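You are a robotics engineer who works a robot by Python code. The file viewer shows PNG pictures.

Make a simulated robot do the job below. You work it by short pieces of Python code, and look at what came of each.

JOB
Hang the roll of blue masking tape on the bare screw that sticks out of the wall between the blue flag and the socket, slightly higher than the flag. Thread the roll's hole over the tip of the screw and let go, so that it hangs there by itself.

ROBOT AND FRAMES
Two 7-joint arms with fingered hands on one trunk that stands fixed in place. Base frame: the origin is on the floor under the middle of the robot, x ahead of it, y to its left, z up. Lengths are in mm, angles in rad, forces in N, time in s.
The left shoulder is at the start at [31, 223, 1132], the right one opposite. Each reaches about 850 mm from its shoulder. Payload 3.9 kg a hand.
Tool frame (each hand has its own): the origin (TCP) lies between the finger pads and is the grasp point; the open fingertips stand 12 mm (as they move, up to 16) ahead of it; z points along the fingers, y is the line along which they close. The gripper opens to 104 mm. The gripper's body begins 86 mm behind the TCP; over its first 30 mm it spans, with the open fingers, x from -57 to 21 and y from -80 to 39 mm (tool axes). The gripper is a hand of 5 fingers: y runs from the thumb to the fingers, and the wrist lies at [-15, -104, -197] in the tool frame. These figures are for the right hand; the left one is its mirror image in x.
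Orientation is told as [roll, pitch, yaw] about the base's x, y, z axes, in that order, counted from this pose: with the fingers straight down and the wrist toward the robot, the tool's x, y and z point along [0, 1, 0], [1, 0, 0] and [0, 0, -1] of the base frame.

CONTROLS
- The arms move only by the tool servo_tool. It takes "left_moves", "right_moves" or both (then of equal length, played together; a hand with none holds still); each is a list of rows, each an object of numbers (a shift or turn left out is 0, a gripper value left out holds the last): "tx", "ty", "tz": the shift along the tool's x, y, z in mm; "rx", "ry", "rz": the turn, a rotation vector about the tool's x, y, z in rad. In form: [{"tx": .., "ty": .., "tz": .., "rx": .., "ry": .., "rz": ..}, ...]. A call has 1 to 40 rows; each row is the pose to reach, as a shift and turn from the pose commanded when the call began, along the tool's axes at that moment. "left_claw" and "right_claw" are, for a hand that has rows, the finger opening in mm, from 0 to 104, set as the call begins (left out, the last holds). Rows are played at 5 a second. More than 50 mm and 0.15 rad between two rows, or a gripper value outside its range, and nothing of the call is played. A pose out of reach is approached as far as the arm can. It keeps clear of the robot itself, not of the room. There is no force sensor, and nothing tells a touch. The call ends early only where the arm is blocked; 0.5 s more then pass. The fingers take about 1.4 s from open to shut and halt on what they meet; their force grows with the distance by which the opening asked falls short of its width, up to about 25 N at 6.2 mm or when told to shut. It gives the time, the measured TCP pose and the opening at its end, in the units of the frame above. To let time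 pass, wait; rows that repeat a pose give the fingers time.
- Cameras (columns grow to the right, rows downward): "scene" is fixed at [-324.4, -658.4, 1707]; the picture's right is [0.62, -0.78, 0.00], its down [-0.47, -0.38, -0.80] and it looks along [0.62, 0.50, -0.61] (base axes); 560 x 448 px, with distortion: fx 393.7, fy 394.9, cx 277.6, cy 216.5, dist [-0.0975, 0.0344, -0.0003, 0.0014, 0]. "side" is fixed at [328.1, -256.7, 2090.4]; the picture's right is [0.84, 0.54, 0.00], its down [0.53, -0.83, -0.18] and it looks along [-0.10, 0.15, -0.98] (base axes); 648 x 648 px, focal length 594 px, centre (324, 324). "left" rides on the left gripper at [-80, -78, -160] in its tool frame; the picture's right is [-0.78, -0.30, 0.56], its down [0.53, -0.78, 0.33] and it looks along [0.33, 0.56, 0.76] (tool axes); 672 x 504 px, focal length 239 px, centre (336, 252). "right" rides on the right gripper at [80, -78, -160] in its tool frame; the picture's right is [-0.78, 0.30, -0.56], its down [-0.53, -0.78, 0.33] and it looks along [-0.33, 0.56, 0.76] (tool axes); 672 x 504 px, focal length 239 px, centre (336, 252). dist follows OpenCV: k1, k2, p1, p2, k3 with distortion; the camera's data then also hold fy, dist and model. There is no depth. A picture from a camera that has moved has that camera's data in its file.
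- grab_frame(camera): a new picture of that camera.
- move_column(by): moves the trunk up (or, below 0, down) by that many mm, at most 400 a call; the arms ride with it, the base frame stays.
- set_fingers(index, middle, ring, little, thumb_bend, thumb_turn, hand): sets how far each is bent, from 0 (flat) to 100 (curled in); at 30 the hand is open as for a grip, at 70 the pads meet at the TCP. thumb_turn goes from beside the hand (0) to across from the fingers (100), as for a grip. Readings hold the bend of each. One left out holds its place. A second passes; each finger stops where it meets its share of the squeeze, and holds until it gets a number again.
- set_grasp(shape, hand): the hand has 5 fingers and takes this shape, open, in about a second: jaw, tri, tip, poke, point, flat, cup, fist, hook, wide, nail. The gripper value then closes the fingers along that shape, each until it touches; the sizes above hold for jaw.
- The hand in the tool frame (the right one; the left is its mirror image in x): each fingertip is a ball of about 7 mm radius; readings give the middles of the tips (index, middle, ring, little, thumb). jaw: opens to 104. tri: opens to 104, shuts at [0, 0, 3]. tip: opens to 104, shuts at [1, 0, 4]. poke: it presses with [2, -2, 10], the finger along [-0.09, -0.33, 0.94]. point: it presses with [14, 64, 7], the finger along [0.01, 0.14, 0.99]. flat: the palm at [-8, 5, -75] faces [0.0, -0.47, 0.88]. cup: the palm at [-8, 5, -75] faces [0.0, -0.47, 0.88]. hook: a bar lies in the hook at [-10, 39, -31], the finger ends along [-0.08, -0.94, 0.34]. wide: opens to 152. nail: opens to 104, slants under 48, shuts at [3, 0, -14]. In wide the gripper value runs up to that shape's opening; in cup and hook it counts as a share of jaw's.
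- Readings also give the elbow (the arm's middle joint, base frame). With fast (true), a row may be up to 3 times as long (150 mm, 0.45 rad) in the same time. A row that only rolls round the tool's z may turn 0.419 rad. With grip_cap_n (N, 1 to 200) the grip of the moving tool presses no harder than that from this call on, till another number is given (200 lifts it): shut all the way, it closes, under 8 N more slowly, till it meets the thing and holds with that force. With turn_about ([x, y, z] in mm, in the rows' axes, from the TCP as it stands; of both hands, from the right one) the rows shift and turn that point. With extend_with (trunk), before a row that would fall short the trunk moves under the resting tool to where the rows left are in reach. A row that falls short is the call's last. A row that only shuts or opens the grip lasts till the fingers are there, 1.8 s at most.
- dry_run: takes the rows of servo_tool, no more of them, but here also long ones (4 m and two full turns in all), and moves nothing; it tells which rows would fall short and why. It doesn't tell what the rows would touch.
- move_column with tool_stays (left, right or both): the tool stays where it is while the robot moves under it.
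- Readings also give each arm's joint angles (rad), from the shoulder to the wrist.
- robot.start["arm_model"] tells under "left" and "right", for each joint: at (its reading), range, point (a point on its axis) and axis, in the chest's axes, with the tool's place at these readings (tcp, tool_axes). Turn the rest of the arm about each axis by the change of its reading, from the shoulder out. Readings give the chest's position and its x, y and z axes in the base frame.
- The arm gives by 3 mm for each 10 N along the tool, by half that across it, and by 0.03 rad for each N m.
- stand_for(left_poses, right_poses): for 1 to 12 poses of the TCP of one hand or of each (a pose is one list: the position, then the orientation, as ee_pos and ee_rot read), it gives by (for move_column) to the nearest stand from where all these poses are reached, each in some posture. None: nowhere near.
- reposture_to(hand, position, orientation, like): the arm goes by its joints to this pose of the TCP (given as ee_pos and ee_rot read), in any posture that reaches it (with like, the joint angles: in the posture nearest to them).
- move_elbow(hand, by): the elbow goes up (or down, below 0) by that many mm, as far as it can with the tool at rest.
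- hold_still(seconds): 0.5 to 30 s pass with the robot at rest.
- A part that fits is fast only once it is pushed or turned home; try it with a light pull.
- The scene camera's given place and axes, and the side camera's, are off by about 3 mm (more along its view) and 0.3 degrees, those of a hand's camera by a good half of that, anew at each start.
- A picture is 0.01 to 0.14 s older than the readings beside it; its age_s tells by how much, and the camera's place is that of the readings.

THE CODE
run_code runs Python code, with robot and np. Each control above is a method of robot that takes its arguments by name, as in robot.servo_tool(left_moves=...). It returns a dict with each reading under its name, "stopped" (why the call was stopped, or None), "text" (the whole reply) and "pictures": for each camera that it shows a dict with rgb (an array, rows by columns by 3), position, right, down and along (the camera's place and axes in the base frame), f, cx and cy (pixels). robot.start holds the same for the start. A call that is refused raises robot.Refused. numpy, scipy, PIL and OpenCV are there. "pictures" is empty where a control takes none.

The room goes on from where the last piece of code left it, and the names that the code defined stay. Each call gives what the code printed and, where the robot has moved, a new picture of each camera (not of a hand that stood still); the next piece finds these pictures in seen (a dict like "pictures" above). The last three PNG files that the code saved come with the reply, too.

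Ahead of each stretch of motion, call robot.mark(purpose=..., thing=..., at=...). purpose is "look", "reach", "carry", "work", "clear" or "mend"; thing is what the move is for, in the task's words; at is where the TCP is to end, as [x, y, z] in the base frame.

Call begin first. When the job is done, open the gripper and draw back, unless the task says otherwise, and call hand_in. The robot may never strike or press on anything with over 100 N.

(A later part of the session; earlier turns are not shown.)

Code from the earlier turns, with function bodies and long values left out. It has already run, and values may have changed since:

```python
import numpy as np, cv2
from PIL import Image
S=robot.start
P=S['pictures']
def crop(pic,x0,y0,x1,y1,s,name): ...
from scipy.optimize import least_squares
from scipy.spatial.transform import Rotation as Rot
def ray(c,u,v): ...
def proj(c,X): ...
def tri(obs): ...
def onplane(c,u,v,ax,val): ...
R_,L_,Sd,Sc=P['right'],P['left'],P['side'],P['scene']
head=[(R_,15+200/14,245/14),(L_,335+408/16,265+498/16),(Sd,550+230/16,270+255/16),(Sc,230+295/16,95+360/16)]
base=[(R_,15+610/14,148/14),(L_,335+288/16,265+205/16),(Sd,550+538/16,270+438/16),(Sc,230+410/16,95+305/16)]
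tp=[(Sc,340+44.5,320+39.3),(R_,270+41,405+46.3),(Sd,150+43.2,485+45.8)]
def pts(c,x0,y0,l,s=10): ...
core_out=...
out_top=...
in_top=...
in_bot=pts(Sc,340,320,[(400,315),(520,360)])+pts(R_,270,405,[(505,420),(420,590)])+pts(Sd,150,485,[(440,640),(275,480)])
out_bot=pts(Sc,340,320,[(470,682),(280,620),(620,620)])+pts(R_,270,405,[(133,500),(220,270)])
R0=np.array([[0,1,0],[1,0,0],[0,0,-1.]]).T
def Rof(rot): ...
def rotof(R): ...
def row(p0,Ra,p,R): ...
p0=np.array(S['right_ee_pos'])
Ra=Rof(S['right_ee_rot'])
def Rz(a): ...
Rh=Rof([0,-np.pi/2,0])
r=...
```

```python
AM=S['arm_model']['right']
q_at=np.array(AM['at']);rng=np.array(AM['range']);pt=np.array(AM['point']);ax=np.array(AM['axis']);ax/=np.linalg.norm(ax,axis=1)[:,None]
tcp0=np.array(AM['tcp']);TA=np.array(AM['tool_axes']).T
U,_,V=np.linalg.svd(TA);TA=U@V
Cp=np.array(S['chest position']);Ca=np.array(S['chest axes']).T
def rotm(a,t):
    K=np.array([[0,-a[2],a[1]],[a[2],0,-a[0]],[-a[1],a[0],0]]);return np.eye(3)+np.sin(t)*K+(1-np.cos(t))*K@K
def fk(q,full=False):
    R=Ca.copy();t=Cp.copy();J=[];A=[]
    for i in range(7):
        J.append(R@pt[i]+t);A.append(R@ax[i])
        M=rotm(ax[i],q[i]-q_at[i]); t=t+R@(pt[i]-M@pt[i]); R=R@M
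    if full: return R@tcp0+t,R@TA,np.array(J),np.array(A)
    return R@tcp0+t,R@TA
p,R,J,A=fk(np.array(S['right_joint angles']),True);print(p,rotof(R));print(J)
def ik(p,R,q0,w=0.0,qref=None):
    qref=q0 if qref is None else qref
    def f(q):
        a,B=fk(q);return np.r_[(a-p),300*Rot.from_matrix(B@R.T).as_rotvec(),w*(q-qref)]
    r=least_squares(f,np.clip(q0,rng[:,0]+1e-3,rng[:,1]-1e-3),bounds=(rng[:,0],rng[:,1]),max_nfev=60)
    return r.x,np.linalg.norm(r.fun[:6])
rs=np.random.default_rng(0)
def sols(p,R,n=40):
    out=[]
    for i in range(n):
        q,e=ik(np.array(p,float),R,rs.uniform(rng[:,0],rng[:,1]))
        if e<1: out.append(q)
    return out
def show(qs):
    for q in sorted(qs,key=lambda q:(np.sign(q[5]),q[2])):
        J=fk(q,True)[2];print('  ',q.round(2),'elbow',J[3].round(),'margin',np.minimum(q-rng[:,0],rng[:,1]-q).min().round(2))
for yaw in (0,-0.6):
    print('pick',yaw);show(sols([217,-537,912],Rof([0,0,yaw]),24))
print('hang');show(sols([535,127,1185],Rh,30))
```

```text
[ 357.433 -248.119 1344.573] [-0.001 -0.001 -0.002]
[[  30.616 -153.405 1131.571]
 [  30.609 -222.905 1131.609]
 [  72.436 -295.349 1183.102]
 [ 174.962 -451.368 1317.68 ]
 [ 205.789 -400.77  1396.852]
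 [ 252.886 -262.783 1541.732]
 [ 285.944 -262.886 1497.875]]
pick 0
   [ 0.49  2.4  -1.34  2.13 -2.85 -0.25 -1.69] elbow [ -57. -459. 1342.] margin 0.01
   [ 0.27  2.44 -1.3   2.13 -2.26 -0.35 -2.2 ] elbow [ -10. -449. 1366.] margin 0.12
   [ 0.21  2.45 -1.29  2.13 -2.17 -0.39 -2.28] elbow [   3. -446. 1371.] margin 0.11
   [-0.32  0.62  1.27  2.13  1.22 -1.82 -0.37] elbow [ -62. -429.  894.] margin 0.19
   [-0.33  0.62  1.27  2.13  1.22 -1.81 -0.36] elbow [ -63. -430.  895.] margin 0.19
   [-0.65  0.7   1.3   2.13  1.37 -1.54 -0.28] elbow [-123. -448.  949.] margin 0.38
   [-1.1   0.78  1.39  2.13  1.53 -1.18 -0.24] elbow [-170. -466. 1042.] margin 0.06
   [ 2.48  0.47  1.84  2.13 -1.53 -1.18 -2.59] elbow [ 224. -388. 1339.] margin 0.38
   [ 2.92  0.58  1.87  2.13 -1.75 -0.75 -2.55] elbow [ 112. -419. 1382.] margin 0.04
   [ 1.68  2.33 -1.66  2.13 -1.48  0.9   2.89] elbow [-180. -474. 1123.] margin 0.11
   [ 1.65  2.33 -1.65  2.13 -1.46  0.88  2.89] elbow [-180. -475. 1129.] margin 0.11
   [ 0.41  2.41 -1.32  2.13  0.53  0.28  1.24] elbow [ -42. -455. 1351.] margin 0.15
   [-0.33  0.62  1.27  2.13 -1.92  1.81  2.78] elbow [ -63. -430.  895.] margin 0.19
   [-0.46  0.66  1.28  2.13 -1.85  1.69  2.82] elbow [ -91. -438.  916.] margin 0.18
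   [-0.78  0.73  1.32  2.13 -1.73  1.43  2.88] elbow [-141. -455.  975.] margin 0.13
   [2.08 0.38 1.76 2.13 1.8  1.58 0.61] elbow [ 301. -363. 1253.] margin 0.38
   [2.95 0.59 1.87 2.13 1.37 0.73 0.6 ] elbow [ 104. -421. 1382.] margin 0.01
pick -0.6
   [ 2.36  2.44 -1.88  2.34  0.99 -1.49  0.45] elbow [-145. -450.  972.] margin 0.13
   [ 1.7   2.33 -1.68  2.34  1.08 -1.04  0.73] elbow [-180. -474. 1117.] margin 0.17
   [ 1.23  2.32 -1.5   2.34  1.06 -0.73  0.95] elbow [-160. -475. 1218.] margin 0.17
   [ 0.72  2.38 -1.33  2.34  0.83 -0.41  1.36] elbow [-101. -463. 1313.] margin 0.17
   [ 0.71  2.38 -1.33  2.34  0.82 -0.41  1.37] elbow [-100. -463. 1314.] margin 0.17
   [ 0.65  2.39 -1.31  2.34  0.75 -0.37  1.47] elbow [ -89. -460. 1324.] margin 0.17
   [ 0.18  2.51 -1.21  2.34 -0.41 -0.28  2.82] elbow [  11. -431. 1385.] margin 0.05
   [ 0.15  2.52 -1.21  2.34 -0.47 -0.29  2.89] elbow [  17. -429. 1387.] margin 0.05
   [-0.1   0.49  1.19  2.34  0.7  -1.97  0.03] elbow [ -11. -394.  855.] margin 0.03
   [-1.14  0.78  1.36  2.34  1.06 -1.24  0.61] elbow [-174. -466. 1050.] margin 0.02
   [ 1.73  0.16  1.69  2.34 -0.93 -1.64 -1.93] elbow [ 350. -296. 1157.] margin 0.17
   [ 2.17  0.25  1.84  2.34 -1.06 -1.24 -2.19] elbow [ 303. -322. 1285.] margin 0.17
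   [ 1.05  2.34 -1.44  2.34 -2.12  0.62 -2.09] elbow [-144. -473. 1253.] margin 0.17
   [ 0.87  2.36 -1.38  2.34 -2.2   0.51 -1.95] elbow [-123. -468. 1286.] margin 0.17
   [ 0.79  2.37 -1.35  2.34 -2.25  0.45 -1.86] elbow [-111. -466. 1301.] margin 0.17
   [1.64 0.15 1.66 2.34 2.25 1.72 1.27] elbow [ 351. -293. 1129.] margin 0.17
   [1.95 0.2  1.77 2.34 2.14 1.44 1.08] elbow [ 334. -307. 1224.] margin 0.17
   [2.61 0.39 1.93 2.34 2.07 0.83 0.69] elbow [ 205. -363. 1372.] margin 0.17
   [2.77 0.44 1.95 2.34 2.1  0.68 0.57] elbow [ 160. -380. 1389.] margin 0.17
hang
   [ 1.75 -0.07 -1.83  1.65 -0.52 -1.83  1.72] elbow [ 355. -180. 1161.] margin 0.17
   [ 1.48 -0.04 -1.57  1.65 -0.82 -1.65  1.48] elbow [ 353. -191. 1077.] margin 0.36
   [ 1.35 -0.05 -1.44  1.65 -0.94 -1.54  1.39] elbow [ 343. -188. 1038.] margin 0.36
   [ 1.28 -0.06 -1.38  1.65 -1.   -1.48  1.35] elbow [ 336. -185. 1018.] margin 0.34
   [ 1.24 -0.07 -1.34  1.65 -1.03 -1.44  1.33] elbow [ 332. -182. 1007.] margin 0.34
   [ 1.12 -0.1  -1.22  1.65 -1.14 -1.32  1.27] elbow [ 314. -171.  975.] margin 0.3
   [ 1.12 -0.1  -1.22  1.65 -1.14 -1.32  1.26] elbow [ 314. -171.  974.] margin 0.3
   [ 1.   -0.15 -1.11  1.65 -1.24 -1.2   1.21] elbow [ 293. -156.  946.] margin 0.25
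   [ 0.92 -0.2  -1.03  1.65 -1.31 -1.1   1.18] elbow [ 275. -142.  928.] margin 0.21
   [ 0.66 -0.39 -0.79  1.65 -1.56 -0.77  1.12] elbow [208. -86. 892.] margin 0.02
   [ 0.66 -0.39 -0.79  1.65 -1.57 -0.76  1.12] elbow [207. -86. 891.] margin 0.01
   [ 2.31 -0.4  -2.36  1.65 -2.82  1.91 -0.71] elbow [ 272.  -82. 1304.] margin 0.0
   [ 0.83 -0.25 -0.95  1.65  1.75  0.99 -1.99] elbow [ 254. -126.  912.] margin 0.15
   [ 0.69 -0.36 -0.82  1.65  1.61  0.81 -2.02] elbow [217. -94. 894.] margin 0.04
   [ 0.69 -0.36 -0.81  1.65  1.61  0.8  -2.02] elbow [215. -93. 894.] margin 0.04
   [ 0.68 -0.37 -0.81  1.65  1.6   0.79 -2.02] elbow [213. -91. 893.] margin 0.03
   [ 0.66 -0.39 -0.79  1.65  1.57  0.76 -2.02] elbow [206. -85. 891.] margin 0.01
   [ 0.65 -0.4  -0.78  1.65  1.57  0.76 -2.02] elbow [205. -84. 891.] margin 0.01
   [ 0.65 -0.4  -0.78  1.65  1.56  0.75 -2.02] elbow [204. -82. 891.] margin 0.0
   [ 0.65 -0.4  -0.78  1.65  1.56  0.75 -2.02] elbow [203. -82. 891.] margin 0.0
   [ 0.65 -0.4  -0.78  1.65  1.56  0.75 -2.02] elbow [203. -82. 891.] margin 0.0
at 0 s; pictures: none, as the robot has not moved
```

```python
import time
def ikf(p,R,q,it=60,qref=None,k=0.0):
    q=q.copy()
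    for i in range(it):
        a,B,J,A=fk(q,True)
        e=np.r_[p-a,300*Rot.from_matrix(R@B.T).as_rotvec()]
        Jm=np.r_[np.cross(A,a-J).T,300*A.T]
        Ji=Jm.T@np.linalg.inv(Jm@Jm.T+25*np.eye(6))
        dq=Ji@e
        if qref is not None and i<it-8: dq+=(np.eye(7)-Ji@Jm)@(k*(qref-q))
        m=np.abs(dq).max()
        if m>0.4: dq*=0.4/m
        q=np.clip(q+dq,rng[:,0],rng[:,1])
        if qref is None and np.linalg.norm(e)<0.2: break
    return q,np.linalg.norm(e)
def margin(q): return np.minimum(q-rng[:,0],rng[:,1]-q).min()
t=time.time()
picks=[];hangs=[]
for yaw in np.arange(-1.2,2.01,0.2):
    for i in range(50):
        q,e=ikf(np.array([217,-537,912.]),Rof([0,0,yaw]),rs.uniform(rng[:,0],rng[:,1]),30)
        if e<0.5 and margin(q)>0.2: picks.append((yaw,q))
for ro in np.arange(-3.0,3.01,0.25):
    for i in range(40):
        q,e=ikf(np.array([535,127,1185.]),Rh@Rz(ro),rs.uniform(rng[:,0],rng[:,1]),30)
        if e<0.5 and margin(q)>0.2: hangs.append((ro,q))
print(len(picks),len(hangs),time.time()-t)
qs=np.array(S['right_joint angles'])
W=np.array([1.3,1.3,1.1,1,0.8,0.8,0.7])
res=[]
for y,q in picks:
    best=min(hangs,key=lambda h:np.linalg.norm(W*(h[1]-q)))
    res.append((np.linalg.norm(W*(q-qs))+np.linalg.norm(W*(best[1]-q)),y,q,best))
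res.sort(key=lambda r:r[0])
for c,y,q,b in res[:25]: print(round(c,2),round(y,1),q.round(2),fk(q,True)[2][3].round(),'|',b[0],b[1].round(2),fk(b[1],True)[2][3].round())
```

```text
118 79 35.40374302864075
5.82 1.6 [ 1.8   1.89 -1.74  1.61 -1.    1.74  1.32] [ -51. -540. 1115.] | -2.25 [ 2.13  0.13 -1.66  1.75 -2.28  1.04  2.46] [ 320. -247. 1284.]
5.86 1.8 [ 1.47  1.83 -1.52  1.59 -0.95  1.75  1.12] [ -32. -545. 1144.] | -2.25 [ 1.66  0.06 -1.17  1.75 -2.54  1.39  2.05] [ 358. -223. 1145.]
5.97 2.0 [ 1.17  1.79 -1.28  1.58 -0.95  1.78  0.95] [ -14. -547. 1161.] | -2.25 [ 1.66  0.06 -1.17  1.75 -2.54  1.39  2.05] [ 358. -223. 1145.]
6.04 1.4 [ 1.65  1.94 -1.65  1.64 -0.94  1.59  1.43] [ -69. -536. 1129.] | -2.25 [ 2.13  0.13 -1.66  1.75 -2.28  1.04  2.46] [ 320. -247. 1284.]
6.08 1.6 [ 1.38  1.88 -1.47  1.61 -0.88  1.62  1.23] [ -47. -541. 1155.] | -2.25 [ 1.66  0.06 -1.17  1.75 -2.54  1.39  2.05] [ 358. -223. 1145.]
6.09 1.2 [ 2.06  2.03 -1.84  1.69 -1.09  1.65  1.68] [ -85. -525. 1074.] | -2.25 [ 2.13  0.13 -1.66  1.75 -2.28  1.04  2.46] [ 320. -247. 1284.]
6.1 1.6 [ 1.35  1.88 -1.45  1.61 -0.87  1.62  1.23] [ -47. -541. 1158.] | -2.25 [ 1.66  0.06 -1.17  1.75 -2.54  1.39  2.05] [ 358. -223. 1145.]
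6.19 1.4 [ 1.46  1.94 -1.54  1.64 -0.87  1.53  1.39] [ -67. -536. 1150.] | -2.25 [ 1.66  0.06 -1.17  1.75 -2.54  1.39  2.05] [ 358. -223. 1145.]
6.24 1.4 [ 1.39  1.94 -1.49  1.64 -0.85  1.51  1.37] [ -65. -536. 1158.] | -2.25 [ 1.66  0.06 -1.17  1.75 -2.54  1.39  2.05] [ 358. -223. 1145.]
6.29 1.0 [ 2.21  2.12 -1.87  1.75 -1.19  1.63  1.88] [ -97. -512. 1043.] | -2.25 [ 2.13  0.13 -1.66  1.75 -2.28  1.04  2.46] [ 320. -247. 1284.]
6.45 1.0 [ 1.57  2.06 -1.61  1.75 -0.91  1.33  1.71] [-106. -521. 1141.] | -2.25 [ 2.13  0.13 -1.66  1.75 -2.28  1.04  2.46] [ 320. -247. 1284.]
6.45 0.8 [ 2.1   2.17 -1.81  1.82 -1.2   1.48  2.03] [-118. -504. 1053.] | -2.25 [ 2.13  0.13 -1.66  1.75 -2.28  1.04  2.46] [ 320. -247. 1284.]
6.65 0.6 [ 1.99  2.22 -1.76  1.89 -1.22  1.33  2.2 ] [-139. -496. 1067.] | -2.25 [ 2.13  0.13 -1.66  1.75 -2.28  1.04  2.46] [ 320. -247. 1284.]
6.67 0.8 [ 2.57  2.26 -1.93  1.82 -1.42  1.79  2.12] [ -80. -488.  974.] | -2.25 [ 2.13  0.13 -1.66  1.75 -2.28  1.04  2.46] [ 320. -247. 1284.]
6.75 0.6 [ 1.7   2.19 -1.66  1.89 -1.08  1.16  2.12] [-144. -501. 1120.] | -2.25 [ 2.13  0.13 -1.66  1.75 -2.28  1.04  2.46] [ 320. -247. 1284.]
6.78 1.2 [ 1.05  2.02 -1.34  1.69 -0.67  1.28  1.39] [ -71. -526. 1206.] | -2.25 [ 1.66  0.06 -1.17  1.75 -2.54  1.39  2.05] [ 358. -223. 1145.]
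6.93 1.2 [ 0.94  2.04 -1.29  1.69 -0.61  1.25  1.34] [ -64. -524. 1220.] | -2.25 [ 1.66  0.06 -1.17  1.75 -2.54  1.39  2.05] [ 358. -223. 1145.]
6.95 1.0 [ 1.06  2.08 -1.38  1.75 -0.65  1.15  1.52] [ -87. -518. 1213.] | -2.25 [ 1.66  0.06 -1.17  1.75 -2.54  1.39  2.05] [ 358. -223. 1145.]
7.01 0.8 [ 1.19  2.13 -1.46  1.82 -0.72  1.05  1.72] [-111. -510. 1203.] | -2.25 [ 1.66  0.06 -1.17  1.75 -2.54  1.39  2.05] [ 358. -223. 1145.]
7.01 1.6 [ 0.66  1.96 -1.06  1.61 -0.63  1.43  1.03] [ -21. -532. 1228.] | -0.75 [ 1.17  0.08 -1.15  1.87 -0.65 -1.    0.43] [ 327. -229.  990.]
7.04 1.8 [ 0.57  1.93 -0.95  1.59 -0.69  1.53  0.92] [  -7. -535. 1224.] | -0.75 [ 1.17  0.08 -1.15  1.87 -0.65 -1.    0.43] [ 327. -229.  990.]
7.05 -0.4 [ 1.    2.36 -1.44  2.28 -1.89  0.44 -2.47] [-142. -468. 1265.] | -1.5 [ 1.41  0.15 -1.14  1.91  0.1  -1.08 -0.42] [ 351. -253. 1065.]
7.07 0.8 [ 1.13  2.14 -1.44  1.82 -0.68  1.03  1.69] [-107. -510. 1212.] | -2.25 [ 1.66  0.06 -1.17  1.75 -2.54  1.39  2.05] [ 358. -223. 1145.]
7.1 -0.4 [ 0.95  2.36 -1.43  2.28 -1.9   0.4  -2.44] [-136. -467. 1274.] | -1.0 [ 1.14  0.06 -1.04  1.9  -0.39 -0.93 -0.02] [ 322. -226.  981.]
7.15 1.6 [ 2.    1.9  -1.86  1.61  2.09 -1.8  -1.79] [ -50. -539. 1095.] | -2.75 [ 2.06 -0.01 -1.51  1.58  1.03 -1.39 -1.27] [ 330. -201. 1265.]
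at 0 s; pictures: none, as the robot has not moved
```

```python
def jpath(qa,qb,n=10):
    pa=fk(qa)[0];pb=fk(qb)[0]
    for s in np.linspace(0,1,n+1):
        q=qa+(qb-qa)*s;p,R,J,A=fk(q,True)
        d=(pb-pa)/np.linalg.norm(pb-pa);off=np.linalg.norm((p-pa)-d*((p-pa)@d))
        print(' %.1f'%s,'tcp',p.round(),'off',round(off),'z',R[:,2].round(2),'y',R[:,1].round(2),'elb',J[3].round(),'wr',J[5].round(),'cam',(p+R@[80,-78,-160]).round())
for yaw,qr in ((-0.4,[1.0,2.36,-1.44,2.28,-1.89,0.44,-2.47]),(-0.4,[1.5,2.3,-1.6,2.28,-1.9,0.8,-2.6]),(-0.6,[1.5,2.3,-1.6,2.28,-2.1,0.9,-2.3])):
    qr=np.array(qr)
    qg,e=ikf(np.array([217,-537,912.]),Rof([0,0,yaw]),qr,40,qr,0.2)
    qp,e2=ikf(np.array([217,-537,1000.]),Rof([0,0,yaw]),qg,40,qg,0.2)
    print(yaw,qg.round(2),qp.round(2),e,e2)
    jpath(qs,qp)
    qh,e=ikf(np.array([460,127,1185.]),Rh@Rz(-1.0),np.array([1.14,0.06,-1.04,1.9,-0.39,-0.93,-0.02]),40,qp,0.02)
    print(qh.round(2),e)
    jpath(qp,qh)
```

```text
1169.]
 0.4 tcp [ 457. -165. 1075.] off 104 z [0.17 0.97 0.16] y [ 0.92 -0.1  -0.37] elb [  94. -542. 1092.] wr [ 322. -344. 1068.] cam [ 385. -330. 1151.]
 0.5 tcp [ 472. -105. 1118.] off 92 z [0.18 0.81 0.56] y [ 0.84  0.17 -0.51] elb [ 155. -512. 1037.] wr [ 342. -274. 1050.] cam [ 419. -293. 1119.]
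 0.6 tcp [ 484.  -61. 1152.] off 88 z [0.28 0.5  0.82] y [ 0.68  0.5  -0.54] elb [ 203. -461.  985.] wr [ 347. -201. 1044.] cam [ 440. -236. 1079.]
 0.7 tcp [ 493.  -23. 1172.] off 85 z [0.48 0.17 0.86] y [ 0.46  0.79 -0.41] elb [ 237. -393.  941.] wr [ 340. -130. 1050.] cam [ 441. -158. 1042.]
 0.8 tcp [ 497.   18. 1179.] off 74 z [ 0.72 -0.07  0.69] y [ 0.22  0.96 -0.14] elb [ 254. -314.  909.] wr [ 321.  -65. 1069.] cam [ 416.  -66. 1023.]
 0.9 tcp [ 488.   69. 1180.] off 47 z [ 0.92 -0.13  0.37] y [0.06 0.98 0.21] elb [ 255. -228.  892.] wr [ 295.  -10. 1100.] cam [ 367.   27. 1033.]
 1.0 tcp [ 460.  127. 1185.] off 0 z [1. 0. 0.] y [0.   0.84 0.54] elb [ 241. -142.  893.] wr [ 263.   31. 1141.] cam [ 300.  105. 1076.]
-0.4 [ 1.49  2.34 -1.6   2.28 -1.87  0.79 -2.66] [ 1.48  2.36 -1.27  2.26 -1.59  1.03 -2.76] 2.511589550296372e-13 3.272755870237843e-13
 0.0 tcp [ 357. -248. 1345.] off 0 z [ 0. -0. -1.] y [ 1. -0.  0.] elb [ 175. -451. 1318.] wr [ 253. -263. 1542.] cam [ 279. -168. 1504.]
 0.1 tcp [ 381. -286. 1305.] off 39 z [-0.01  0.08 -1.  ] y [ 1.   -0.01 -0.01] elb [ 167. -485. 1275.] wr [ 278. -316. 1501.] cam [ 305. -218. 1471.]
 0.2 tcp [ 396. -323. 1261.] off 71 z [-0.01  0.15 -0.99] y [ 1.   -0.03 -0.01] elb [ 148. -512. 1233.] wr [ 293. -364. 1455.] cam [ 322. -265. 1432.]
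 0.3 tcp [ 402. -359. 1216.] off 93 z [ 0.    0.2  -0.98] y [ 1.   -0.07 -0.01] elb [ 120. -532. 1196.] wr [ 296. -406. 1407.] cam [ 329. -307. 1389.]
 0.4 tcp [ 398. -394. 1170.] off 106 z [ 0.01  0.23 -0.97] y [ 0.99 -0.11 -0.01] elb [  83. -545. 1164.] wr [ 289. -441. 1360.] cam [ 327. -344. 1345.]
 0.5 tcp [ 384. -426. 1127.] off 109 z [ 0.03  0.24 -0.97] y [ 0.99 -0.16 -0.01] elb [  39. -551. 1141.] wr [ 273. -470. 1316.] cam [ 315. -375. 1303.]
 0.6 tcp [ 362. -456. 1088.] off 103 z [ 0.04  0.23 -0.97] y [ 0.98 -0.21 -0.01] elb [  -8. -549. 1127.] wr [ 249. -492. 1278.] cam [ 296. -399. 1263.]
 0.7 tcp [ 332. -482. 1055.] off 87 z [ 0.05  0.19 -0.98] y [ 0.96 -0.27 -0.01] elb [ -57. -539. 1124.] wr [ 219. -507. 1246.] cam [ 271. -417. 1228.]
 0.8 tcp [ 297. -505. 1029.] off 64 z [ 0.04  0.15 -0.99] y [ 0.95 -0.32 -0.01] elb [-104. -522. 1131.] wr [ 185. -515. 1222.] cam [ 241. -428. 1199.]
 0.9 tcp [ 258. -523. 1010.] off 34 z [ 0.03  0.08 -1.  ] y [ 0.93 -0.36 -0.  ] elb [-148. -498. 1148.] wr [ 149. -516. 1206.] cam [ 209. -434. 1177.]
 1.0 tcp [ 217. -537. 1000.] off 0 z [-0.  0. -1.] y [ 0.92 -0.39  0.  ] elb [-184. -467. 1173.] wr [ 115. -510. 1197.] cam [ 176. -433. 1160.]
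[ 0.78 -0.19 -0.88  2.12 -0.43 -0.98 -0.5 ] 5.150492736357918e-13
 0.0 tcp [ 217. -537. 1000.] off 0 z [-0.  0. -1.] y [ 0.92 -0.39  0.  ] elb [-184. -467. 1173.] wr [ 115. -510. 1197.] cam [ 176. -433. 1160.]
 0.1 tcp [ 322. -445. 1012.] off 70 z [ 0.16  0.3  -0.94] y [ 0.95 -0.3   0.07] elb [-114. -514. 1173.] wr [ 187. -485. 1186.] cam [ 244. -396. 1184.]
 0.2 tcp [ 391. -332. 1034.] off 98 z [ 0.19  0.64 -0.74] y [ 0.97 -0.24  0.04] elb [ -36. -543. 1160.] wr [ 250. -445. 1167.] cam [ 298. -358. 1204.]
 0.3 tcp [ 426. -222. 1070.] off 92 z [ 0.11  0.91 -0.4 ] y [ 0.99 -0.15 -0.08] elb [  43. -551. 1135.] wr [ 300. -391. 1144.] cam [ 343. -324. 1214.]
 0.4 tcp [ 440. -130. 1116.] off 69 z [-0.    1.    0.04] y [ 0.97  0.01 -0.25] elb [ 117. -538. 1100.] wr [ 335. -328. 1120.] cam [ 384. -294. 1207.]
 0.5 tcp [ 444.  -65. 1164.] off 58 z [-0.04  0.88  0.48] y [ 0.88  0.26 -0.41] elb [ 181. -505. 1057.] wr [ 353. -258. 1100.] cam [ 420. -258. 1181.]
 0.6 tcp [ 452.  -23. 1203.] off 69 z [0.07 0.59 0.81] y [ 0.69  0.56 -0.47] elb [ 231. -453. 1011.] wr [ 355. -188. 1087.] cam [ 445. -207. 1139.]
 0.7 tcp [ 464.    6. 1223.] off 79 z [0.32 0.24 0.92] y [ 0.43  0.82 -0.37] elb [ 262. -388.  967.] wr [ 344. -120. 1083.] cam [ 447. -138. 1092.]
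 0.8 tcp [ 477.   36. 1221.] off 72 z [ 0.63 -0.02  0.77] y [ 0.18  0.98 -0.12] elb [ 274. -311.  931.] wr [ 322.  -59. 1091.] cam [ 422.  -54. 1057.]
 0.9 tcp [ 478.   76. 1205.] off 46 z [ 0.9  -0.11  0.43] y [0.01 0.98 0.22] elb [ 269. -230.  906.] wr [ 294.   -8. 1110.] cam [ 369.   32. 1049.]
 1.0 tcp [ 460.  127. 1185.] off 0 z [1. 0. 0.] y [0.   0.84 0.54] elb [ 247. -147.  897.] wr [ 263.   31. 1141.] cam [ 300.  105. 1076.]
-0.6 [ 1.49  2.32 -1.6   2.34 -2.06  0.9  -2.32] [ 1.48  2.34 -1.25  2.32 -1.74  1.12 -2.46] 5.98211916408941e-14 1.8529581577381646e-13
 0.0 tcp [ 357. -248. 1345.] off 0 z [ 0. -0. -1.] y [ 1. -0.  0.] elb [ 175. -451. 1318.] wr [ 253. -263. 1542.] cam [ 279. -168. 1504.]
 0.1 tcp [ 382. -286. 1305.] off 40 z [-0.    0.08 -1.  ] y [ 1.   -0.04 -0.  ] elb [ 167. -484. 1275.] wr [ 277. -313. 1501.] cam [ 307. -217. 1471.]
 0.2 tcp [ 397. -324. 1262.] off 72 z [ 0.01  0.15 -0.99] y [ 1.   -0.09 -0.01] elb [ 149. -511. 1234.] wr [ 291. -359. 1455.] cam [ 326. -262. 1432.]
 0.3 tcp [ 403. -361. 1216.] off 95 z [ 0.02  0.2  -0.98] y [ 0.99 -0.16 -0.01] elb [ 121. -531. 1197.] wr [ 294. -399. 1408.] cam [ 336. -303. 1390.]
 0.4 tcp [ 399. -397. 1171.] off 108 z [ 0.03  0.23 -0.97] y [ 0.97 -0.22 -0.02] elb [  85. -545. 1166.] wr [ 287. -432. 1362.] cam [ 335. -339. 1346.]
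 0.5 tcp [ 385. -430. 1128.] off 111 z [ 0.05  0.23 -0.97] y [ 0.96 -0.29 -0.02] elb [  43. -551. 1142.] wr [ 272. -459. 1318.] cam [ 326. -370. 1304.]
 0.6 tcp [ 363. -460. 1089.] off 104 z [ 0.06  0.22 -0.97] y [ 0.93 -0.36 -0.03] elb [  -4. -549. 1129.] wr [ 248. -478. 1280.] cam [ 309. -394. 1265.]
 0.7 tcp [ 333. -486. 1056.] off 88 z [ 0.06  0.19 -0.98] y [ 0.9  -0.43 -0.02] elb [ -52. -540. 1125.] wr [ 220. -491. 1249.] cam [ 286. -412. 1230.]
 0.8 tcp [ 297. -508. 1029.] off 64 z [ 0.05  0.14 -0.99] y [ 0.88 -0.48 -0.02] elb [ -99. -524. 1131.] wr [ 188. -497. 1224.] cam [ 259. -423. 1201.]
 0.9 tcp [ 258. -525. 1011.] off 34 z [ 0.03  0.07 -1.  ] y [ 0.85 -0.53 -0.01] elb [-142. -501. 1147.] wr [ 155. -497. 1207.] cam [ 229. -428. 1177.]
 1.0 tcp [ 217. -537. 1000.] off 0 z [-0.  0. -1.] y [ 0.83 -0.56  0.  ] elb [-179. -472. 1172.] wr [ 122. -490. 1197.] cam [ 198. -427. 1160.]
[ 0.81 -0.16 -0.91  2.12 -0.44 -1.   -0.45] 2.6948671082169594e-13
 0.0 tcp [ 217. -537. 1000.] off 0 z [-0.  0. -1.] y [ 0.83 -0.56  0.  ] elb [-179. -472. 1172.] wr [ 122. -490. 1197.] cam [ 198. -427. 1160.]
 0.1 tcp [ 321. -440. 1008.] off 69 z [ 0.16  0.3  -0.94] y [ 0.9  -0.44  0.01] elb [-110. -517. 1171.] wr [ 189. -467. 1186.] cam [ 258. -387. 1185.]
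 0.2 tcp [ 387. -324. 1029.] off 94 z [ 0.19  0.65 -0.73] y [ 0.94 -0.33 -0.05] elb [ -33. -544. 1159.] wr [ 247. -429. 1169.] cam [ 305. -348. 1205.]
 0.3 tcp [ 418. -211. 1067.] off 83 z [ 0.1   0.92 -0.38] y [ 0.97 -0.18 -0.19] elb [  45. -551. 1135.] wr [ 294. -379. 1148.] cam [ 346. -316. 1215.]
 0.4 tcp [ 427. -120. 1117.] off 54 z [-0.02  1.    0.06] y [ 0.94  0.04 -0.34] elb [ 119. -538. 1101.] wr [ 328. -320. 1126.] cam [ 385. -286. 1209.]
 0.5 tcp [ 431.  -57. 1169.] off 47 z [-0.05  0.86  0.5 ] y [ 0.83  0.32 -0.46] elb [ 182. -505. 1060.] wr [ 346. -254. 1107.] cam [ 419. -251. 1183.]
 0.6 tcp [ 439.  -18. 1211.] off 68 z [0.06 0.57 0.82] y [ 0.63  0.62 -0.48] elb [ 232. -455. 1016.] wr [ 350. -187. 1094.] cam [ 442. -201. 1142.]
 0.7 tcp [ 454.    8. 1232.] off 83 z [0.32 0.23 0.92] y [ 0.37  0.86 -0.34] elb [ 264. -391.  974.] wr [ 340. -122. 1090.] cam [ 445. -133. 1097.]
 0.8 tcp [ 471.   35. 1230.] off 77 z [ 0.63 -0.02  0.77] y [ 0.13  0.99 -0.08] elb [ 279. -317.  938.] wr [ 320.  -61. 1096.] cam [ 420.  -51. 1063.]
 0.9 tcp [ 476.   74. 1210.] off 49 z [ 0.9  -0.1   0.43] y [-0.    0.97  0.25] elb [ 275. -237.  913.] wr [ 293.   -9. 1113.] cam [ 369.   33. 1053.]
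 1.0 tcp [ 460.  127. 1185.] off 0 z [1. 0. 0.] y [0.   0.84 0.54] elb [ 256. -156.  903.] wr [ 263.   31. 1141.] cam [ 300.  105. 1076.]
at 0 s; pictures: none, as the robot has not moved
```

```python
def pcost(qa,qb,n=12):
    L=0;T=0;pp,Rp=fk(qa);xm=-1e9;zm=1e9
    for s in np.linspace(0,1,n+1)[1:]:
        p,R=fk(qa+(qb-qa)*s);L+=np.linalg.norm(p-pp);T+=np.arccos(np.clip((np.trace(Rp.T@R)-1)/2,-1,1));pp,Rp=p,R;xm=max(xm,p[0]);zm=min(zm,p[2])
    return L,T,xm,zm
def flipw(q):
    q=q.copy();q[4]+=-np.pi if q[4]>0 else np.pi;q[5]*=-1;q[6]+=-np.pi if q[6]>0 else np.pi;return q
def family(p,R,seed,q1s):
    out=[]
    for q1 in q1s:
        q=seed.copy();q[0]=q1
        for i in range(40):
            a,B,J,A=fk(q,True);e=np.r_[p-a,300*Rot.from_matrix(R@B.T).as_rotvec()]
            if np.linalg.norm(e)<0.2:break
            Jm=np.r_[np.cross(A,a-J).T,300*A.T][:,1:];dq=np.linalg.solve(Jm.T@Jm+9*np.eye(6),Jm.T@e);m=np.abs(dq).max()
            q[1:]+=dq*min(1,0.4/m)
        if np.linalg.norm(e)<0.5:
            q=(q+np.pi)%(2*np.pi)-np.pi
            for qq in (q,flipw(q)):
                if margin(qq)>0.17: out.append(qq)
    return out
PK=[];HG=[]
for yaw in np.arange(-0.6,1.7,0.2):
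    for q in family(np.array([217,-537,1000.]),Rof([0,0,yaw]),np.array([1.48,2.3,-1.27,2.2,-1.4,1.03,-2.76-yaw-0.4]),[0.9,1.2,1.5,1.8,2.1]): PK.append((yaw,q))
for ro in np.arange(-2.5,0.6,0.25):
    for q in family(np.array([465,110,1185.]),Rh@Rz(ro),np.array([1.3,0.1,-1.2,2.0,-0.6-ro*0.3,-1.1,1.2+ro]),[1.0,1.2,1.4,1.6,1.8]): HG.append((ro,q))
print(len(PK),len(HG))
res=[]
for y,q in PK:
    c1=pcost(qs,q)
    cs=[(pcost(q,h,8),ro,h) for ro,h in HG if np.abs(h-q).max()<3.2]
    if not cs: continue
    c2,ro,h=min(cs,key=lambda c:c[0][0]+200*c[0][1]+100*np.linalg.norm(c[2]-q))
    res.append((c1[0]+200*c1[1]+c2[0]+200*c2[1]+100*np.linalg.norm(h-q)+100*np.linalg.norm(qs-q),y,q,c1,ro,h,c2))
res.sort(key=lambda r:r[0])
for c,y,q,c1,ro,h,c2 in res[:22]: print(round(c),round(y,1),q.round(2),np.round(c1,1),'|',ro,h.round(2),np.round(c2,1))
```

```text
84 71
3115 -0.4 [ 1.8   2.3  -1.38  2.26 -1.68  1.27 -2.78] [ 520.5    0.5  388.  1000. ] | -1.0 [ 1.    0.02 -1.01  2.15 -0.41 -1.1  -0.2 ] [ 822.6    5.1  479.1 1041.7]
3133 -0.4 [ 2.1   2.27 -1.49  2.26 -1.75  1.48 -2.81] [512.5   0.4 375.5 999.9] | -1.0 [ 1.    0.02 -1.01  2.15 -0.41 -1.1  -0.2 ] [ 849.6    5.2  468.5 1058.6]
3138 -0.4 [ 1.5   2.35 -1.28  2.26 -1.6   1.04 -2.76] [ 535.3    0.7  400.6 1000. ] | -1.0 [ 1.    0.02 -1.01  2.15 -0.41 -1.1  -0.2 ] [ 804.5    5.1  489.7 1024.4]
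3140 -0.6 [ 1.8   2.28 -1.37  2.32 -1.81  1.35 -2.51] [ 522.3    0.7  389.1 1000. ] | -1.0 [ 1.    0.02 -1.01  2.15 -0.41 -1.1  -0.2 ] [ 831.3    5.1  473.8 1034.9]
3149 -0.6 [ 1.5   2.33 -1.26  2.32 -1.75  1.13 -2.46] [ 537.4    0.8  402.  1000. ] | -1.0 [ 1.    0.02 -1.01  2.15 -0.41 -1.1  -0.2 ] [ 810.     5.   484.6 1018.2]
3168 -0.6 [ 2.1   2.25 -1.5   2.32 -1.87  1.55 -2.57] [ 514.1    0.6  376.8 1000. ] | -1.0 [ 1.2   0.13 -1.17  2.15 -0.4  -1.19  0.04] [ 854.4    5.1  470.7 1053.7]
3491 1.6 [ 1.2   1.91 -1.1   1.59 -0.8   1.8   1.35] [ 565.4    5.   418.7 1000. ] | -2.5 [ 1.8   0.04 -1.22  1.91 -2.37  1.66  2.05] [857.    2.  539.6 951.8]
3524 1.4 [ 1.5   1.93 -1.28  1.62 -0.86  1.77  1.56] [ 560.8    5.1  419.6 1000. ] | -2.5 [ 1.8   0.04 -1.22  1.91 -2.37  1.66  2.05] [847.2   2.1 542.4 983.2]
3557 1.6 [ 0.9   1.98 -0.95  1.59 -0.69  1.7   1.24] [574.9   5.  418.5 995.3] | -2.5 [ 1.8   0.04 -1.22  1.91 -2.37  1.66  2.05] [877.3   2.  535.5 915.7]
3567 1.4 [ 1.2   1.98 -1.13  1.62 -0.76  1.67  1.47] [ 570.8    5.1  422.5 1000. ] | -2.5 [ 1.8   0.04 -1.22  1.91 -2.37  1.66  2.05] [857.6   2.1 539.1 949.1]
3580 1.2 [ 1.8   1.97 -1.45  1.67 -0.95  1.75  1.78] [ 557.7    5.3  417.3 1000. ] | -2.5 [ 1.8   0.04 -1.22  1.91 -2.37  1.66  2.05] [ 847.9    2.2  544.7 1005.8]
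3595 1.2 [ 1.5   2.   -1.29  1.67 -0.85  1.65  1.7 ] [ 566.3    5.3  423.6 1000. ] | -2.25 [ 1.8   0.12 -1.26  1.99 -2.44  1.5   2.29] [852.4   2.1 545.2 978.8]
3638 1.4 [ 0.9   2.05 -1.01  1.62 -0.63  1.57  1.35] [579.7   5.2 421.2 994.3] | -2.25 [ 1.8   0.12 -1.26  1.99 -2.44  1.5   2.29] [885.    2.1 536.7 907.5]
3640 1.2 [ 1.2   2.04 -1.16  1.67 -0.73  1.54  1.6 ] [ 576.     5.3  426.1 1000. ] | -2.25 [ 1.8   0.12 -1.26  1.99 -2.44  1.5   2.29] [863.    2.1 540.9 944.2]
3645 1.0 [ 1.8   2.04 -1.44  1.73 -0.97  1.64  1.94] [ 563.7    5.5  420.9 1000. ] | -2.25 [ 1.8   0.12 -1.26  1.99 -2.44  1.5   2.29] [ 852.3    2.2  547.3 1004. ]
3663 1.0 [ 1.5   2.06 -1.3   1.73 -0.86  1.52  1.85] [ 572.     5.5  427.5 1000. ] | -2.25 [ 1.8   0.12 -1.26  1.99 -2.44  1.5   2.29] [851.2   2.2 544.4 978.9]
3663 1.0 [ 2.1   2.03 -1.58  1.73 -1.08  1.77  2.02] [ 559.1    5.4  410.3 1000. ] | -2.25 [ 1.8   0.12 -1.26  1.99 -2.44  1.5   2.29] [ 865.6    2.3  548.5 1024.9]
3709 1.2 [ 0.9   2.12 -1.06  1.67 -0.57  1.43  1.46] [584.2   5.3 423.8 993.4] | -1.0 [ 1.6   0.22 -1.5   2.15 -0.33 -1.35  0.47] [915.5   1.7 591.2 957.8]
3712 1.0 [ 1.2   2.11 -1.19  1.73 -0.71  1.4   1.73] [581.3   5.5 429.8 999.8] | -2.25 [ 1.8   0.12 -1.26  1.99 -2.44  1.5   2.29] [861.2   2.2 539.4 943.2]
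3714 0.8 [ 1.8   2.1  -1.43  1.8  -1.02  1.54  2.11] [ 570.     5.6  424.4 1000. ] | -2.25 [ 1.8   0.12 -1.26  1.99 -2.44  1.5   2.29] [ 851.7    2.3  546.6 1005.2]
3731 0.8 [ 2.1   2.09 -1.56  1.8  -1.13  1.68  2.19] [ 566.     5.6  412.9 1000. ] | -2.25 [ 1.8   0.12 -1.26  1.99 -2.44  1.5   2.29] [ 866.5    2.3  547.7 1026.6]
3734 0.8 [ 1.5   2.13 -1.31  1.8  -0.88  1.4   2.01] [ 577.9    5.6  431.6 1000. ] | -2.25 [ 1.8   0.12 -1.26  1.99 -2.44  1.5   2.29] [849.4   2.3 543.5 979.9]
at 0 s; pictures: none, as the robot has not moved
```

```python
HG2=[]
seed=np.array([1.3,0.1,-1.2,2.0,-0.6,-1.1,1.2])
for sg in (-1,1):
    sd=seed.copy()
    for ro in np.arange(0,3.3,0.25)*sg:
        sd,e=ikf(np.array([533,127,1183.]),Rh@Rz(ro),sd,30) if False else (sd,0)
        fam=[]
        for q1 in [1.0,1.3,1.6,1.9,2.2]:
            q=sd.copy();q[0]=q1;p=np.array([533,127,1183.]);R=Rh@Rz(ro)
            for i in range(40):
                a,B,J,A=fk(q,True);e=np.r_[p-a,300*Rot.from_matrix(R@B.T).as_rotvec()]
                if np.linalg.norm(e)<0.2:break
                Jm=np.r_[np.cross(A,a-J).T,300*A.T][:,1:];dq=np.linalg.solve(Jm.T@Jm+9*np.eye(6),Jm.T@e);m=np.abs(dq).max()
                q[1:]+=dq*min(1,0.4/m)
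            if np.linalg.norm(e)<0.5:
                if q1==1.3: nsd=q.copy(); print(ro,q.round(2),J[3].round())
                q=(q+np.pi)%(2*np.pi)-np.pi
                for qq in (q,flipw(q)):
                    if margin(qq)>0.12: HG2.append((ro,qq))
        sd=nsd
qp=np.array([1.8,2.3,-1.38,2.26,-1.68,1.27,-2.78])
rr=[(pcost(qp,h,8),ro,h) for ro,h in HG2]
rr.sort(key=lambda c:c[0][0]+200*c[0][1]+100*np.linalg.norm(c[2]-qp))
for c,ro,h in rr[:15]: print(np.round(c,1),ro,h.round(2),np.linalg.norm(h-qp).round(2))
print('natural wrist at the pick');jpath(qs,flipw(np.array([1.5,2.35,-1.28,2.26,-1.6,1.04,-2.76])))
```

```text
-0.0 [ 1.3  -0.05 -1.41  1.66 -0.98 -1.51  1.37] [ 339. -186. 1025.]
-0.25 [ 1.3   0.02 -1.38  1.74 -0.91 -1.36  1.14] [ 341. -210. 1025.]
-0.5 [ 1.3   0.08 -1.34  1.81 -0.8  -1.21  0.88] [ 341. -230. 1025.]
-0.75 [ 1.3   0.12 -1.28  1.87 -0.63 -1.09  0.57] [ 341. -244. 1027.]
-1.0 [ 1.3   0.14 -1.21  1.91 -0.4  -1.02  0.21] [ 341. -251. 1028.]
-1.25 [ 1.3   0.13 -1.13  1.92 -0.14 -1.02 -0.19] [ 341. -248. 1029.]
-1.5 [ 1.3   0.09 -1.04  1.92  0.08 -1.1  -0.57] [ 343. -236. 1031.]
-1.75 [ 1.3   0.02 -0.95  1.88  0.23 -1.24 -0.91] [ 343. -213. 1032.]
-2.0 [ 1.3  -0.07 -0.87  1.83  0.3  -1.42 -1.22] [ 341. -184. 1034.]
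-2.25 [ 1.3  -0.18 -0.8   1.76  0.28 -1.6  -1.5 ] [ 336. -150. 1037.]
-2.5 [ 1.3  -0.29 -0.74  1.68  0.19 -1.76 -1.77] [ 327. -115. 1041.]
-2.75 [ 1.3  -0.4  -0.7   1.59  0.05 -1.88 -2.04] [ 315.  -84. 1046.]
-3.0 [ 1.3  -0.49 -0.67  1.49 -0.12 -1.97 -2.29] [ 303.  -58. 1051.]
-3.25 [ 1.3  -0.56 -0.66  1.4  -0.29 -2.02 -2.53] [ 291.  -39. 1055.]
0.0 [ 1.3  -0.05 -1.41  1.66 -0.98 -1.51  1.37] [ 339. -186. 1025.]
0.25 [ 1.3  -0.13 -1.41  1.56 -1.01 -1.65  1.58] [ 335. -160. 1026.]
0.5 [ 1.3  -0.21 -1.39  1.47 -1.01 -1.78  1.78] [ 329. -134. 1029.]
0.75 [ 1.3  -0.3  -1.35  1.38 -0.99 -1.88  1.98] [ 322. -109. 1032.]
1.0 [ 1.3  -0.37 -1.28  1.29 -0.95 -1.96  2.18] [ 313.  -85. 1036.]
1.25 [ 1.3  -0.45 -1.2   1.22 -0.91 -2.02  2.38] [ 304.  -65. 1041.]
1.5 [ 1.3  -0.51 -1.11  1.17 -0.86 -2.05  2.58] [ 295.  -48. 1047.]
1.75 [ 1.3  -0.56 -1.    1.15 -0.81 -2.07  2.77] [ 287.  -34. 1051.]
2.0 [ 1.3  -0.6  -0.9   1.15 -0.76 -2.08  2.95] [ 281.  -25. 1055.]
2.25 [ 1.3  -0.62 -0.81  1.18 -0.69 -2.07  3.13] [ 278.  -20. 1058.]
2.5 [ 1.3  -0.63 -0.73  1.23 -0.59 -2.07  3.31] [ 278.  -20. 1059.]
2.75 [ 1.3  -0.61 -0.69  1.3  -0.47 -2.05  3.51] [ 282.  -25. 1058.]
3.0 [ 1.3  -0.57 -0.67  1.39 -0.32 -2.03  3.72] [ 290.  -37. 1055.]
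3.25 [ 1.3  -0.5  -0.67  1.48 -0.14 -1.98  3.96] [ 301.  -55. 1051.]
[ 898.3    2.6  611.5 1019.1] 2.75 [ 2.2  -0.26 -1.7   1.3  -1.94  1.68  1.29] 4.96
[ 896.2    2.8  608.  1021.7] 3.0 [ 2.2  -0.18 -1.67  1.39 -1.93  1.56  1.49] 5.05
[ 896.     2.8  607.6 1022. ] -3.25 [ 2.2  -0.17 -1.67  1.4  -1.93  1.55  1.52] 5.07
[ 922.     2.8  622.8 1023.5] 3.0 [ 1.9  -0.2  -1.34  1.39 -2.31  1.84  1.32] 4.96
[ 920.9    2.8  622.1 1023.8] -3.25 [ 1.9  -0.19 -1.34  1.4  -2.31  1.82  1.35] 4.97
[ 894.9    3.   604.7 1023.7] 3.25 [ 2.2  -0.1  -1.66  1.48 -1.94  1.43  1.7 ] 5.17
[ 894.9    3.   604.3 1024. ] -3.0 [ 2.2  -0.09 -1.66  1.49 -1.94  1.41  1.72] 5.19
[ 914.6    3.   617.4 1025. ] 3.25 [ 1.9  -0.12 -1.34  1.48 -2.27  1.71  1.53] 5.06
[ 913.7    3.   616.8 1025.2] -3.0 [ 1.9  -0.11 -1.34  1.49 -2.27  1.69  1.56] 5.08
[ 895.4    3.2  601.6 1025.5] -2.75 [ 2.2  -0.01 -1.67  1.59 -1.99  1.26  1.95] 5.34
[ 908.3    3.2  612.2 1026.2] -2.75 [ 1.9  -0.03 -1.35  1.59 -2.26  1.54  1.78] 5.2
[ 921.9    3.3  620.  1029.3] -2.75 [ 1.6  -0.15 -1.03  1.59 -2.61  1.76  1.51] 5.11
[ 905.8    3.5  608.7 1026.8] -2.5 [ 1.9   0.05 -1.38  1.68 -2.3   1.38  2.01] 5.36
[ 912.4    3.5  614.1 1029.1] -2.5 [ 1.6  -0.06 -1.06  1.68 -2.57  1.61  1.75] 5.24
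[ 898.6    3.4  600.1 1026.5] -2.5 [ 2.2   0.06 -1.69  1.68 -2.09  1.12  2.21] 5.54
natural wrist at the pick
 0.0 tcp [ 357. -248. 1345.] off 0 z [ 0. -0. -1.] y [ 1. -0.  0.] elb [ 175. -451. 1318.] wr [ 253. -263. 1542.] cam [ 279. -168. 1504.]
 0.1 tcp [ 356. -203. 1324.] off 48 z [-0.13  0.48 -0.87] y [ 0.99  0.05 -0.12] elb [ 167. -484. 1275.] wr [ 278. -315. 1501.] cam [ 301. -213. 1511.]
 0.2 tcp [ 342. -176. 1344.] off 63 z [-0.26  0.85 -0.46] y [ 0.94  0.12 -0.32] elb [ 148. -511. 1234.] wr [ 292. -363. 1456.] cam [ 328. -279. 1509.]
 0.3 tcp [ 338. -186. 1391.] off 45 z [-0.25  0.96  0.12] y [ 0.81  0.28 -0.52] elb [ 120. -532. 1197.] wr [ 295. -404. 1409.] cam [ 358. -358. 1480.]
 0.4 tcp [ 358. -240. 1435.] off 56 z [-0.03  0.76  0.65] y [ 0.6   0.53 -0.6 ] elb [  84. -545. 1165.] wr [ 289. -440. 1362.] cam [ 380. -433. 1415.]
 0.5 tcp [ 395. -330. 1444.] off 130 z [0.34 0.32 0.88] y [ 0.41  0.8  -0.44] elb [  41. -551. 1142.] wr [ 273. -469. 1318.] cam [ 377. -484. 1326.]
 0.6 tcp [ 429. -433. 1400.] off 199 z [ 0.68 -0.18  0.71] y [ 0.35  0.93 -0.09] elb [  -6. -549. 1127.] wr [ 249. -490. 1280.] cam [ 345. -502. 1237.]
 0.7 tcp [ 435. -522. 1305.] off 229 z [ 0.82 -0.53  0.21] y [0.47 0.83 0.29] elb [ -55. -540. 1123.] wr [ 219. -505. 1247.] cam [ 294. -490. 1174.]
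 0.8 tcp [ 398. -573. 1186.] off 201 z [ 0.69 -0.61 -0.39] y [0.72 0.49 0.5 ] elb [-102. -523. 1129.] wr [ 186. -513. 1223.] cam [ 241. -464. 1148.]
 0.9 tcp [ 321. -576. 1075.] off 119 z [ 0.37 -0.4  -0.84] y [0.92 0.02 0.39] elb [-146. -499. 1144.] wr [ 151. -514. 1206.] cam [ 202. -441. 1149.]
 1.0 tcp [ 219. -536.  999.] off 0 z [ 0. -0. -1.] y [ 0.92 -0.39  0.  ] elb [-183. -469. 1168.] wr [ 116. -509. 1196.] cam [ 177. -432. 1159.]
at 0 s; pictures: none, as the robot has not moved
```

```python
from scipy.interpolate import CubicSpline, PchipInterpolator
from scipy.spatial.transform import RotationSpline
def path(poses,step=42,rstep=0.125,ease=True):
    Ps=np.array([p for p,R in poses],float);Rs=Rot.from_matrix([R for p,R in poses])
    d=[0]
    for i in range(1,len(Ps)): d.append(d[-1]+max(np.linalg.norm(Ps[i]-Ps[i-1])/step,(Rs[i-1].inv()*Rs[i]).magnitude()/rstep,1e-3))
    d=np.array(d)
    cp=CubicSpline(d,Ps,bc_type='natural');cr=RotationSpline(d,Rs)
    u=np.linspace(0,d[-1],600);pp=cp(u);rr=cr(u)
    ds=np.maximum(np.linalg.norm(np.diff(pp,axis=0),axis=1)/step,(rr[:-1].inv()*rr[1:]).magnitude()/rstep);s=np.r_[0,np.cumsum(ds)]
    n=int(np.ceil(s[-1]+(1.6 if ease else 0)));w=np.ones(n)
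    if ease and n>=4: w[0]=0.45;w[1]=0.85;w[-2]=0.75;w[-1]=0.35
    t=np.cumsum(w)/w.sum()*s[-1];uu=np.interp(t,s,u)
    return [(cp(x),cr(x).as_matrix()) for x in uu]
def rows_of(pl,p0,Ra): return [row(p0,Ra,p,R) for p,R in pl]
def dr(rows):
    r=robot.dry_run(right_moves=rows);return r['text'].split('\n')[0][:230]
for yaw in (-0.4,-0.55):
  for nm,wp in dict(A=[(345,-285,1240),(300,-420,1090)],B=[(350,-290,1235),(345,-440,1085)],C=[(330,-310,1240),(280,-460,1110)],D=[(335,-330,1230),(310,-490,1100)]).items():
    pl=path([(p0,Ra),(wp[0],Rof([0,0,yaw*0.25])),(wp[1],Rof([0,0,yaw*0.7])),([217,-537,990],Rof([0,0,yaw]))])
    rows=rows_of(pl+[(np.array([217,-537,913]),Rof([0,0,yaw]))],p0,Ra)
    wd=min(np.linalg.norm(np.maximum(0,[309-w[0],w[1]+358,1500-w[2]])) for w in [p+R@[-15,-104,-197] for p,R in pl])
    print(yaw,nm,len(rows),round(wd),dr(rows))
```

```text
-0.4 A 15 104 every row is in reach
-0.4 B 16 103 every row is in reach
-0.4 C 15 100 every row is in reach
-0.4 D 15 96 every row is in reach
-0.55 A 15 105 every row is in reach
-0.55 B 16 104 every row is in reach
-0.55 C 15 102 every row is in reach
-0.55 D 15 97 every row is in reach
at 0 s; pictures: scene, side
```

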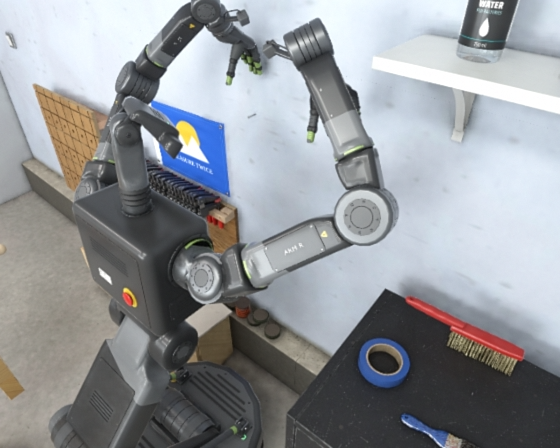

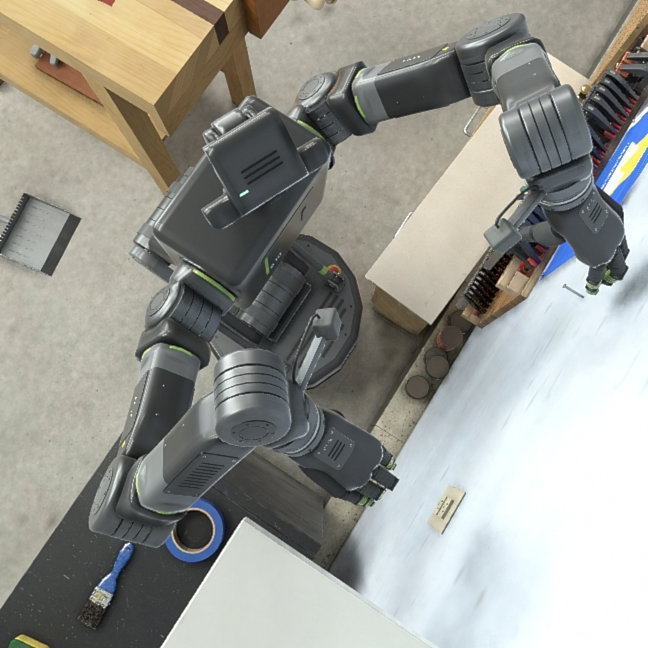

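```python
from scipy.spatial.transform import Slerp
def reach(yaw,end=(217,-537,990)):
    return path([(p0,Ra),((348,-288,1238),Rof([0,0,yaw*0.25])),((325,-435,1088),Rof([0,0,yaw*0.7])),(end,Rof([0,0,yaw]))])
for yaw in (-0.45,):
    pl=reach(yaw);Rg=Rof([0,0,yaw])
    pre=pl[1::2]+[pl[-1],(np.array([217,-537,913]),Rg),(np.array([217,-537,990]),Rg)]
    for ro in (0.5,0,-0.5,-1,-1.5,-2,-2.5):
        Re=Rh@Rz(ro);sl=Slerp([0,1],Rot.from_matrix([Rg,Re]))
        c=path([((217,-537,990),Rg),((350,-420,1040),sl(0.15).as_matrix()),((410,-150,1130),sl(0.55).as_matrix()),((450,110,1185),Re)],step=80,rstep=0.25,ease=False)
        rows=rows_of(pre+c+[(np.array([533,127,1183]),Re)],p0,Ra)
        print(yaw,ro,len(pre),len(rows),dr(rows))
```

```text
-0.45 0.5 10 21 right hand would fall short: row 14, 15, 16, 17, 18, 19, 20, 21 (row 14: joint 4 at its end (1 is at the shoulder); short by 62.0 mm and 0.122 rad; another posture of the arm reaches the last pose; with extend_with the robot looks
-0.45 0 10 21 right hand would fall short: row 14, 15, 16, 17, 18, 19, 20, 21 (row 14: joint 4 at its end (1 is at the shoulder); short by 73.0 mm and 0.14 rad; another posture of the arm reaches the last pose; with extend_with the robot looks 
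-0.45 -0.5 10 21 right hand would fall short: row 14, 15, 16, 17, 18, 19, 20, 21 (row 14: joint 4 at its end (1 is at the shoulder); short by 74.0 mm and 0.175 rad; another posture of the arm reaches the last pose; with extend_with the robot looks
-0.45 -1 10 21 right hand would fall short: row 13, 14, 15, 16, 17, 18, 19, 20, 21 (row 13: joint 4 at its end (1 is at the shoulder); short by 10.0 mm and 0.017 rad; another posture of the arm reaches the last pose; with extend_with the robot l
-0.45 -1.5 10 22 right hand would fall short: row 14, 15, 16, 17, 18, 19, 20, 21, 22 (row 14: joint 4 at its end (1 is at the shoulder); short by 66.0 mm and 0.192 rad; another posture of the arm reaches the last pose; with extend_with the robot l
-0.45 -2 10 23 right hand would fall short: row 14, 15, 16, 17, 18, 19, 20, 21, 22 (row 14: joint 4 at its end (1 is at the shoulder); short by 35.0 mm and 0.122 rad; another posture of the arm reaches the last pose; with extend_with the robot l
-0.45 -2.5 10 24 right hand would fall short: row 22, 23, 24 (row 22: joint 1, 7 at its end (1 is at the shoulder); short by 35.0 mm and 0.192 rad; another posture of the arm reaches the last pose; with extend_with the robot looks for a place from
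at 0 s; pictures: scene, side
```

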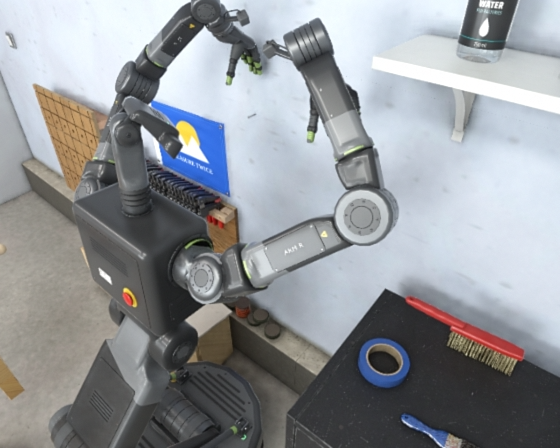

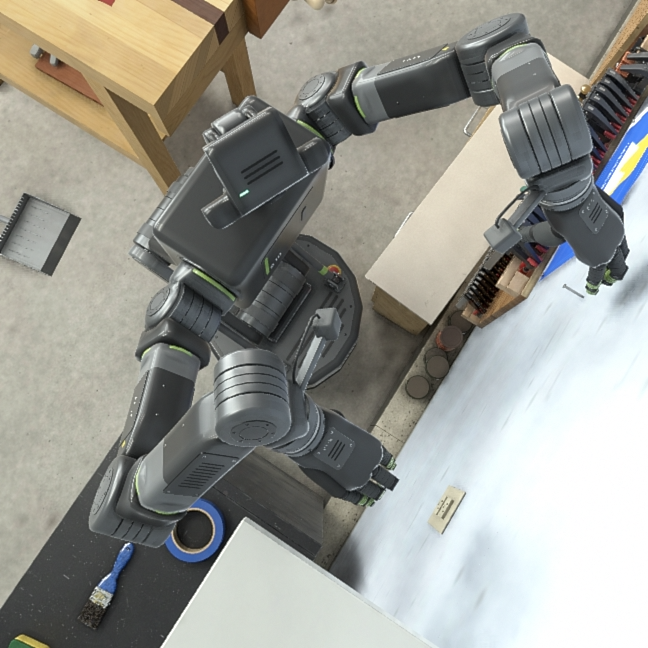

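```python
yaw=-0.5;Rg=Rof([0,0,yaw]);tape=np.array([217.,-537,925])
pre=tape+5.5*Rg[:,0];pre[2]=985
pl=reach(yaw,tuple(pre));rows=rows_of(pl,p0,Ra)
t=dr(rows);print(t)
if 'every row' in t:
    robot.mark(purpose='reach',thing='roll of blue masking tape',at=[float(x) for x in pre])
    r=robot.set_grasp(shape='wide',hand='right')
    r=robot.servo_tool(right_moves=rows,right_claw=142)
    print(r['text']);cmd=(pre.copy(),Rg.copy())
```

```text
every row is in reach
time_s: 4.9
left_ee_pos: [457.0, 83.5, 1368.7]
left_ee_rot: [0.001, 0.0, 0.0]
left_finger_gap: 103.5
left_shape: jaw
left_bend: [30.0, 30.0, 30.0, 30.0, 30.0, 97.0]
left_fingertips: [[-6.2, 58.1, 2.8], [10.6, 59.4, 3.2], [28.2, 59.4, 0.3], [43.2, 56.9, -18.9], [-0.5, -58.6, 1.9]]
left_joint angles: [2.409, 0.286, -1.244, 1.124, -1.623, 1.946, -2.295]
left_elbow: [255.0, 299.4, 1357.2]
right_ee_pos: [217.9, -531.7, 985.9]
right_ee_rot: [-0.003, -0.003, -0.5]
right_finger_gap: 143.0
right_shape: wide
right_bend: [18.0, 19.0, 17.0, 6.0, 0.0, 100.0]
right_fingertips: [[6.3, 78.2, -10.5], [-11.3, 78.5, -9.2], [-28.2, 78.8, -13.4], [-43.9, 73.8, -33.0], [-0.3, -79.3, -9.5]]
right_joint angles: [2.215, 2.285, -1.581, 2.323, -1.874, 1.559, -2.69]
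right_elbow: [-136.7, -482.1, 1022.6]
right joints allow a turn about the tool's z of: [5.76, -0.175]
trunk travel left (down, up): [-250.0, 141.0]
chest position: [-8.9, -2.2, 1134.0]
chest axes: [[0.9973, 0.0001, -0.0731], [0.0, 1.0, 0.0017], [0.0731, -0.0017, 0.9973]]
at 5 s; pictures: scene, right, side
```

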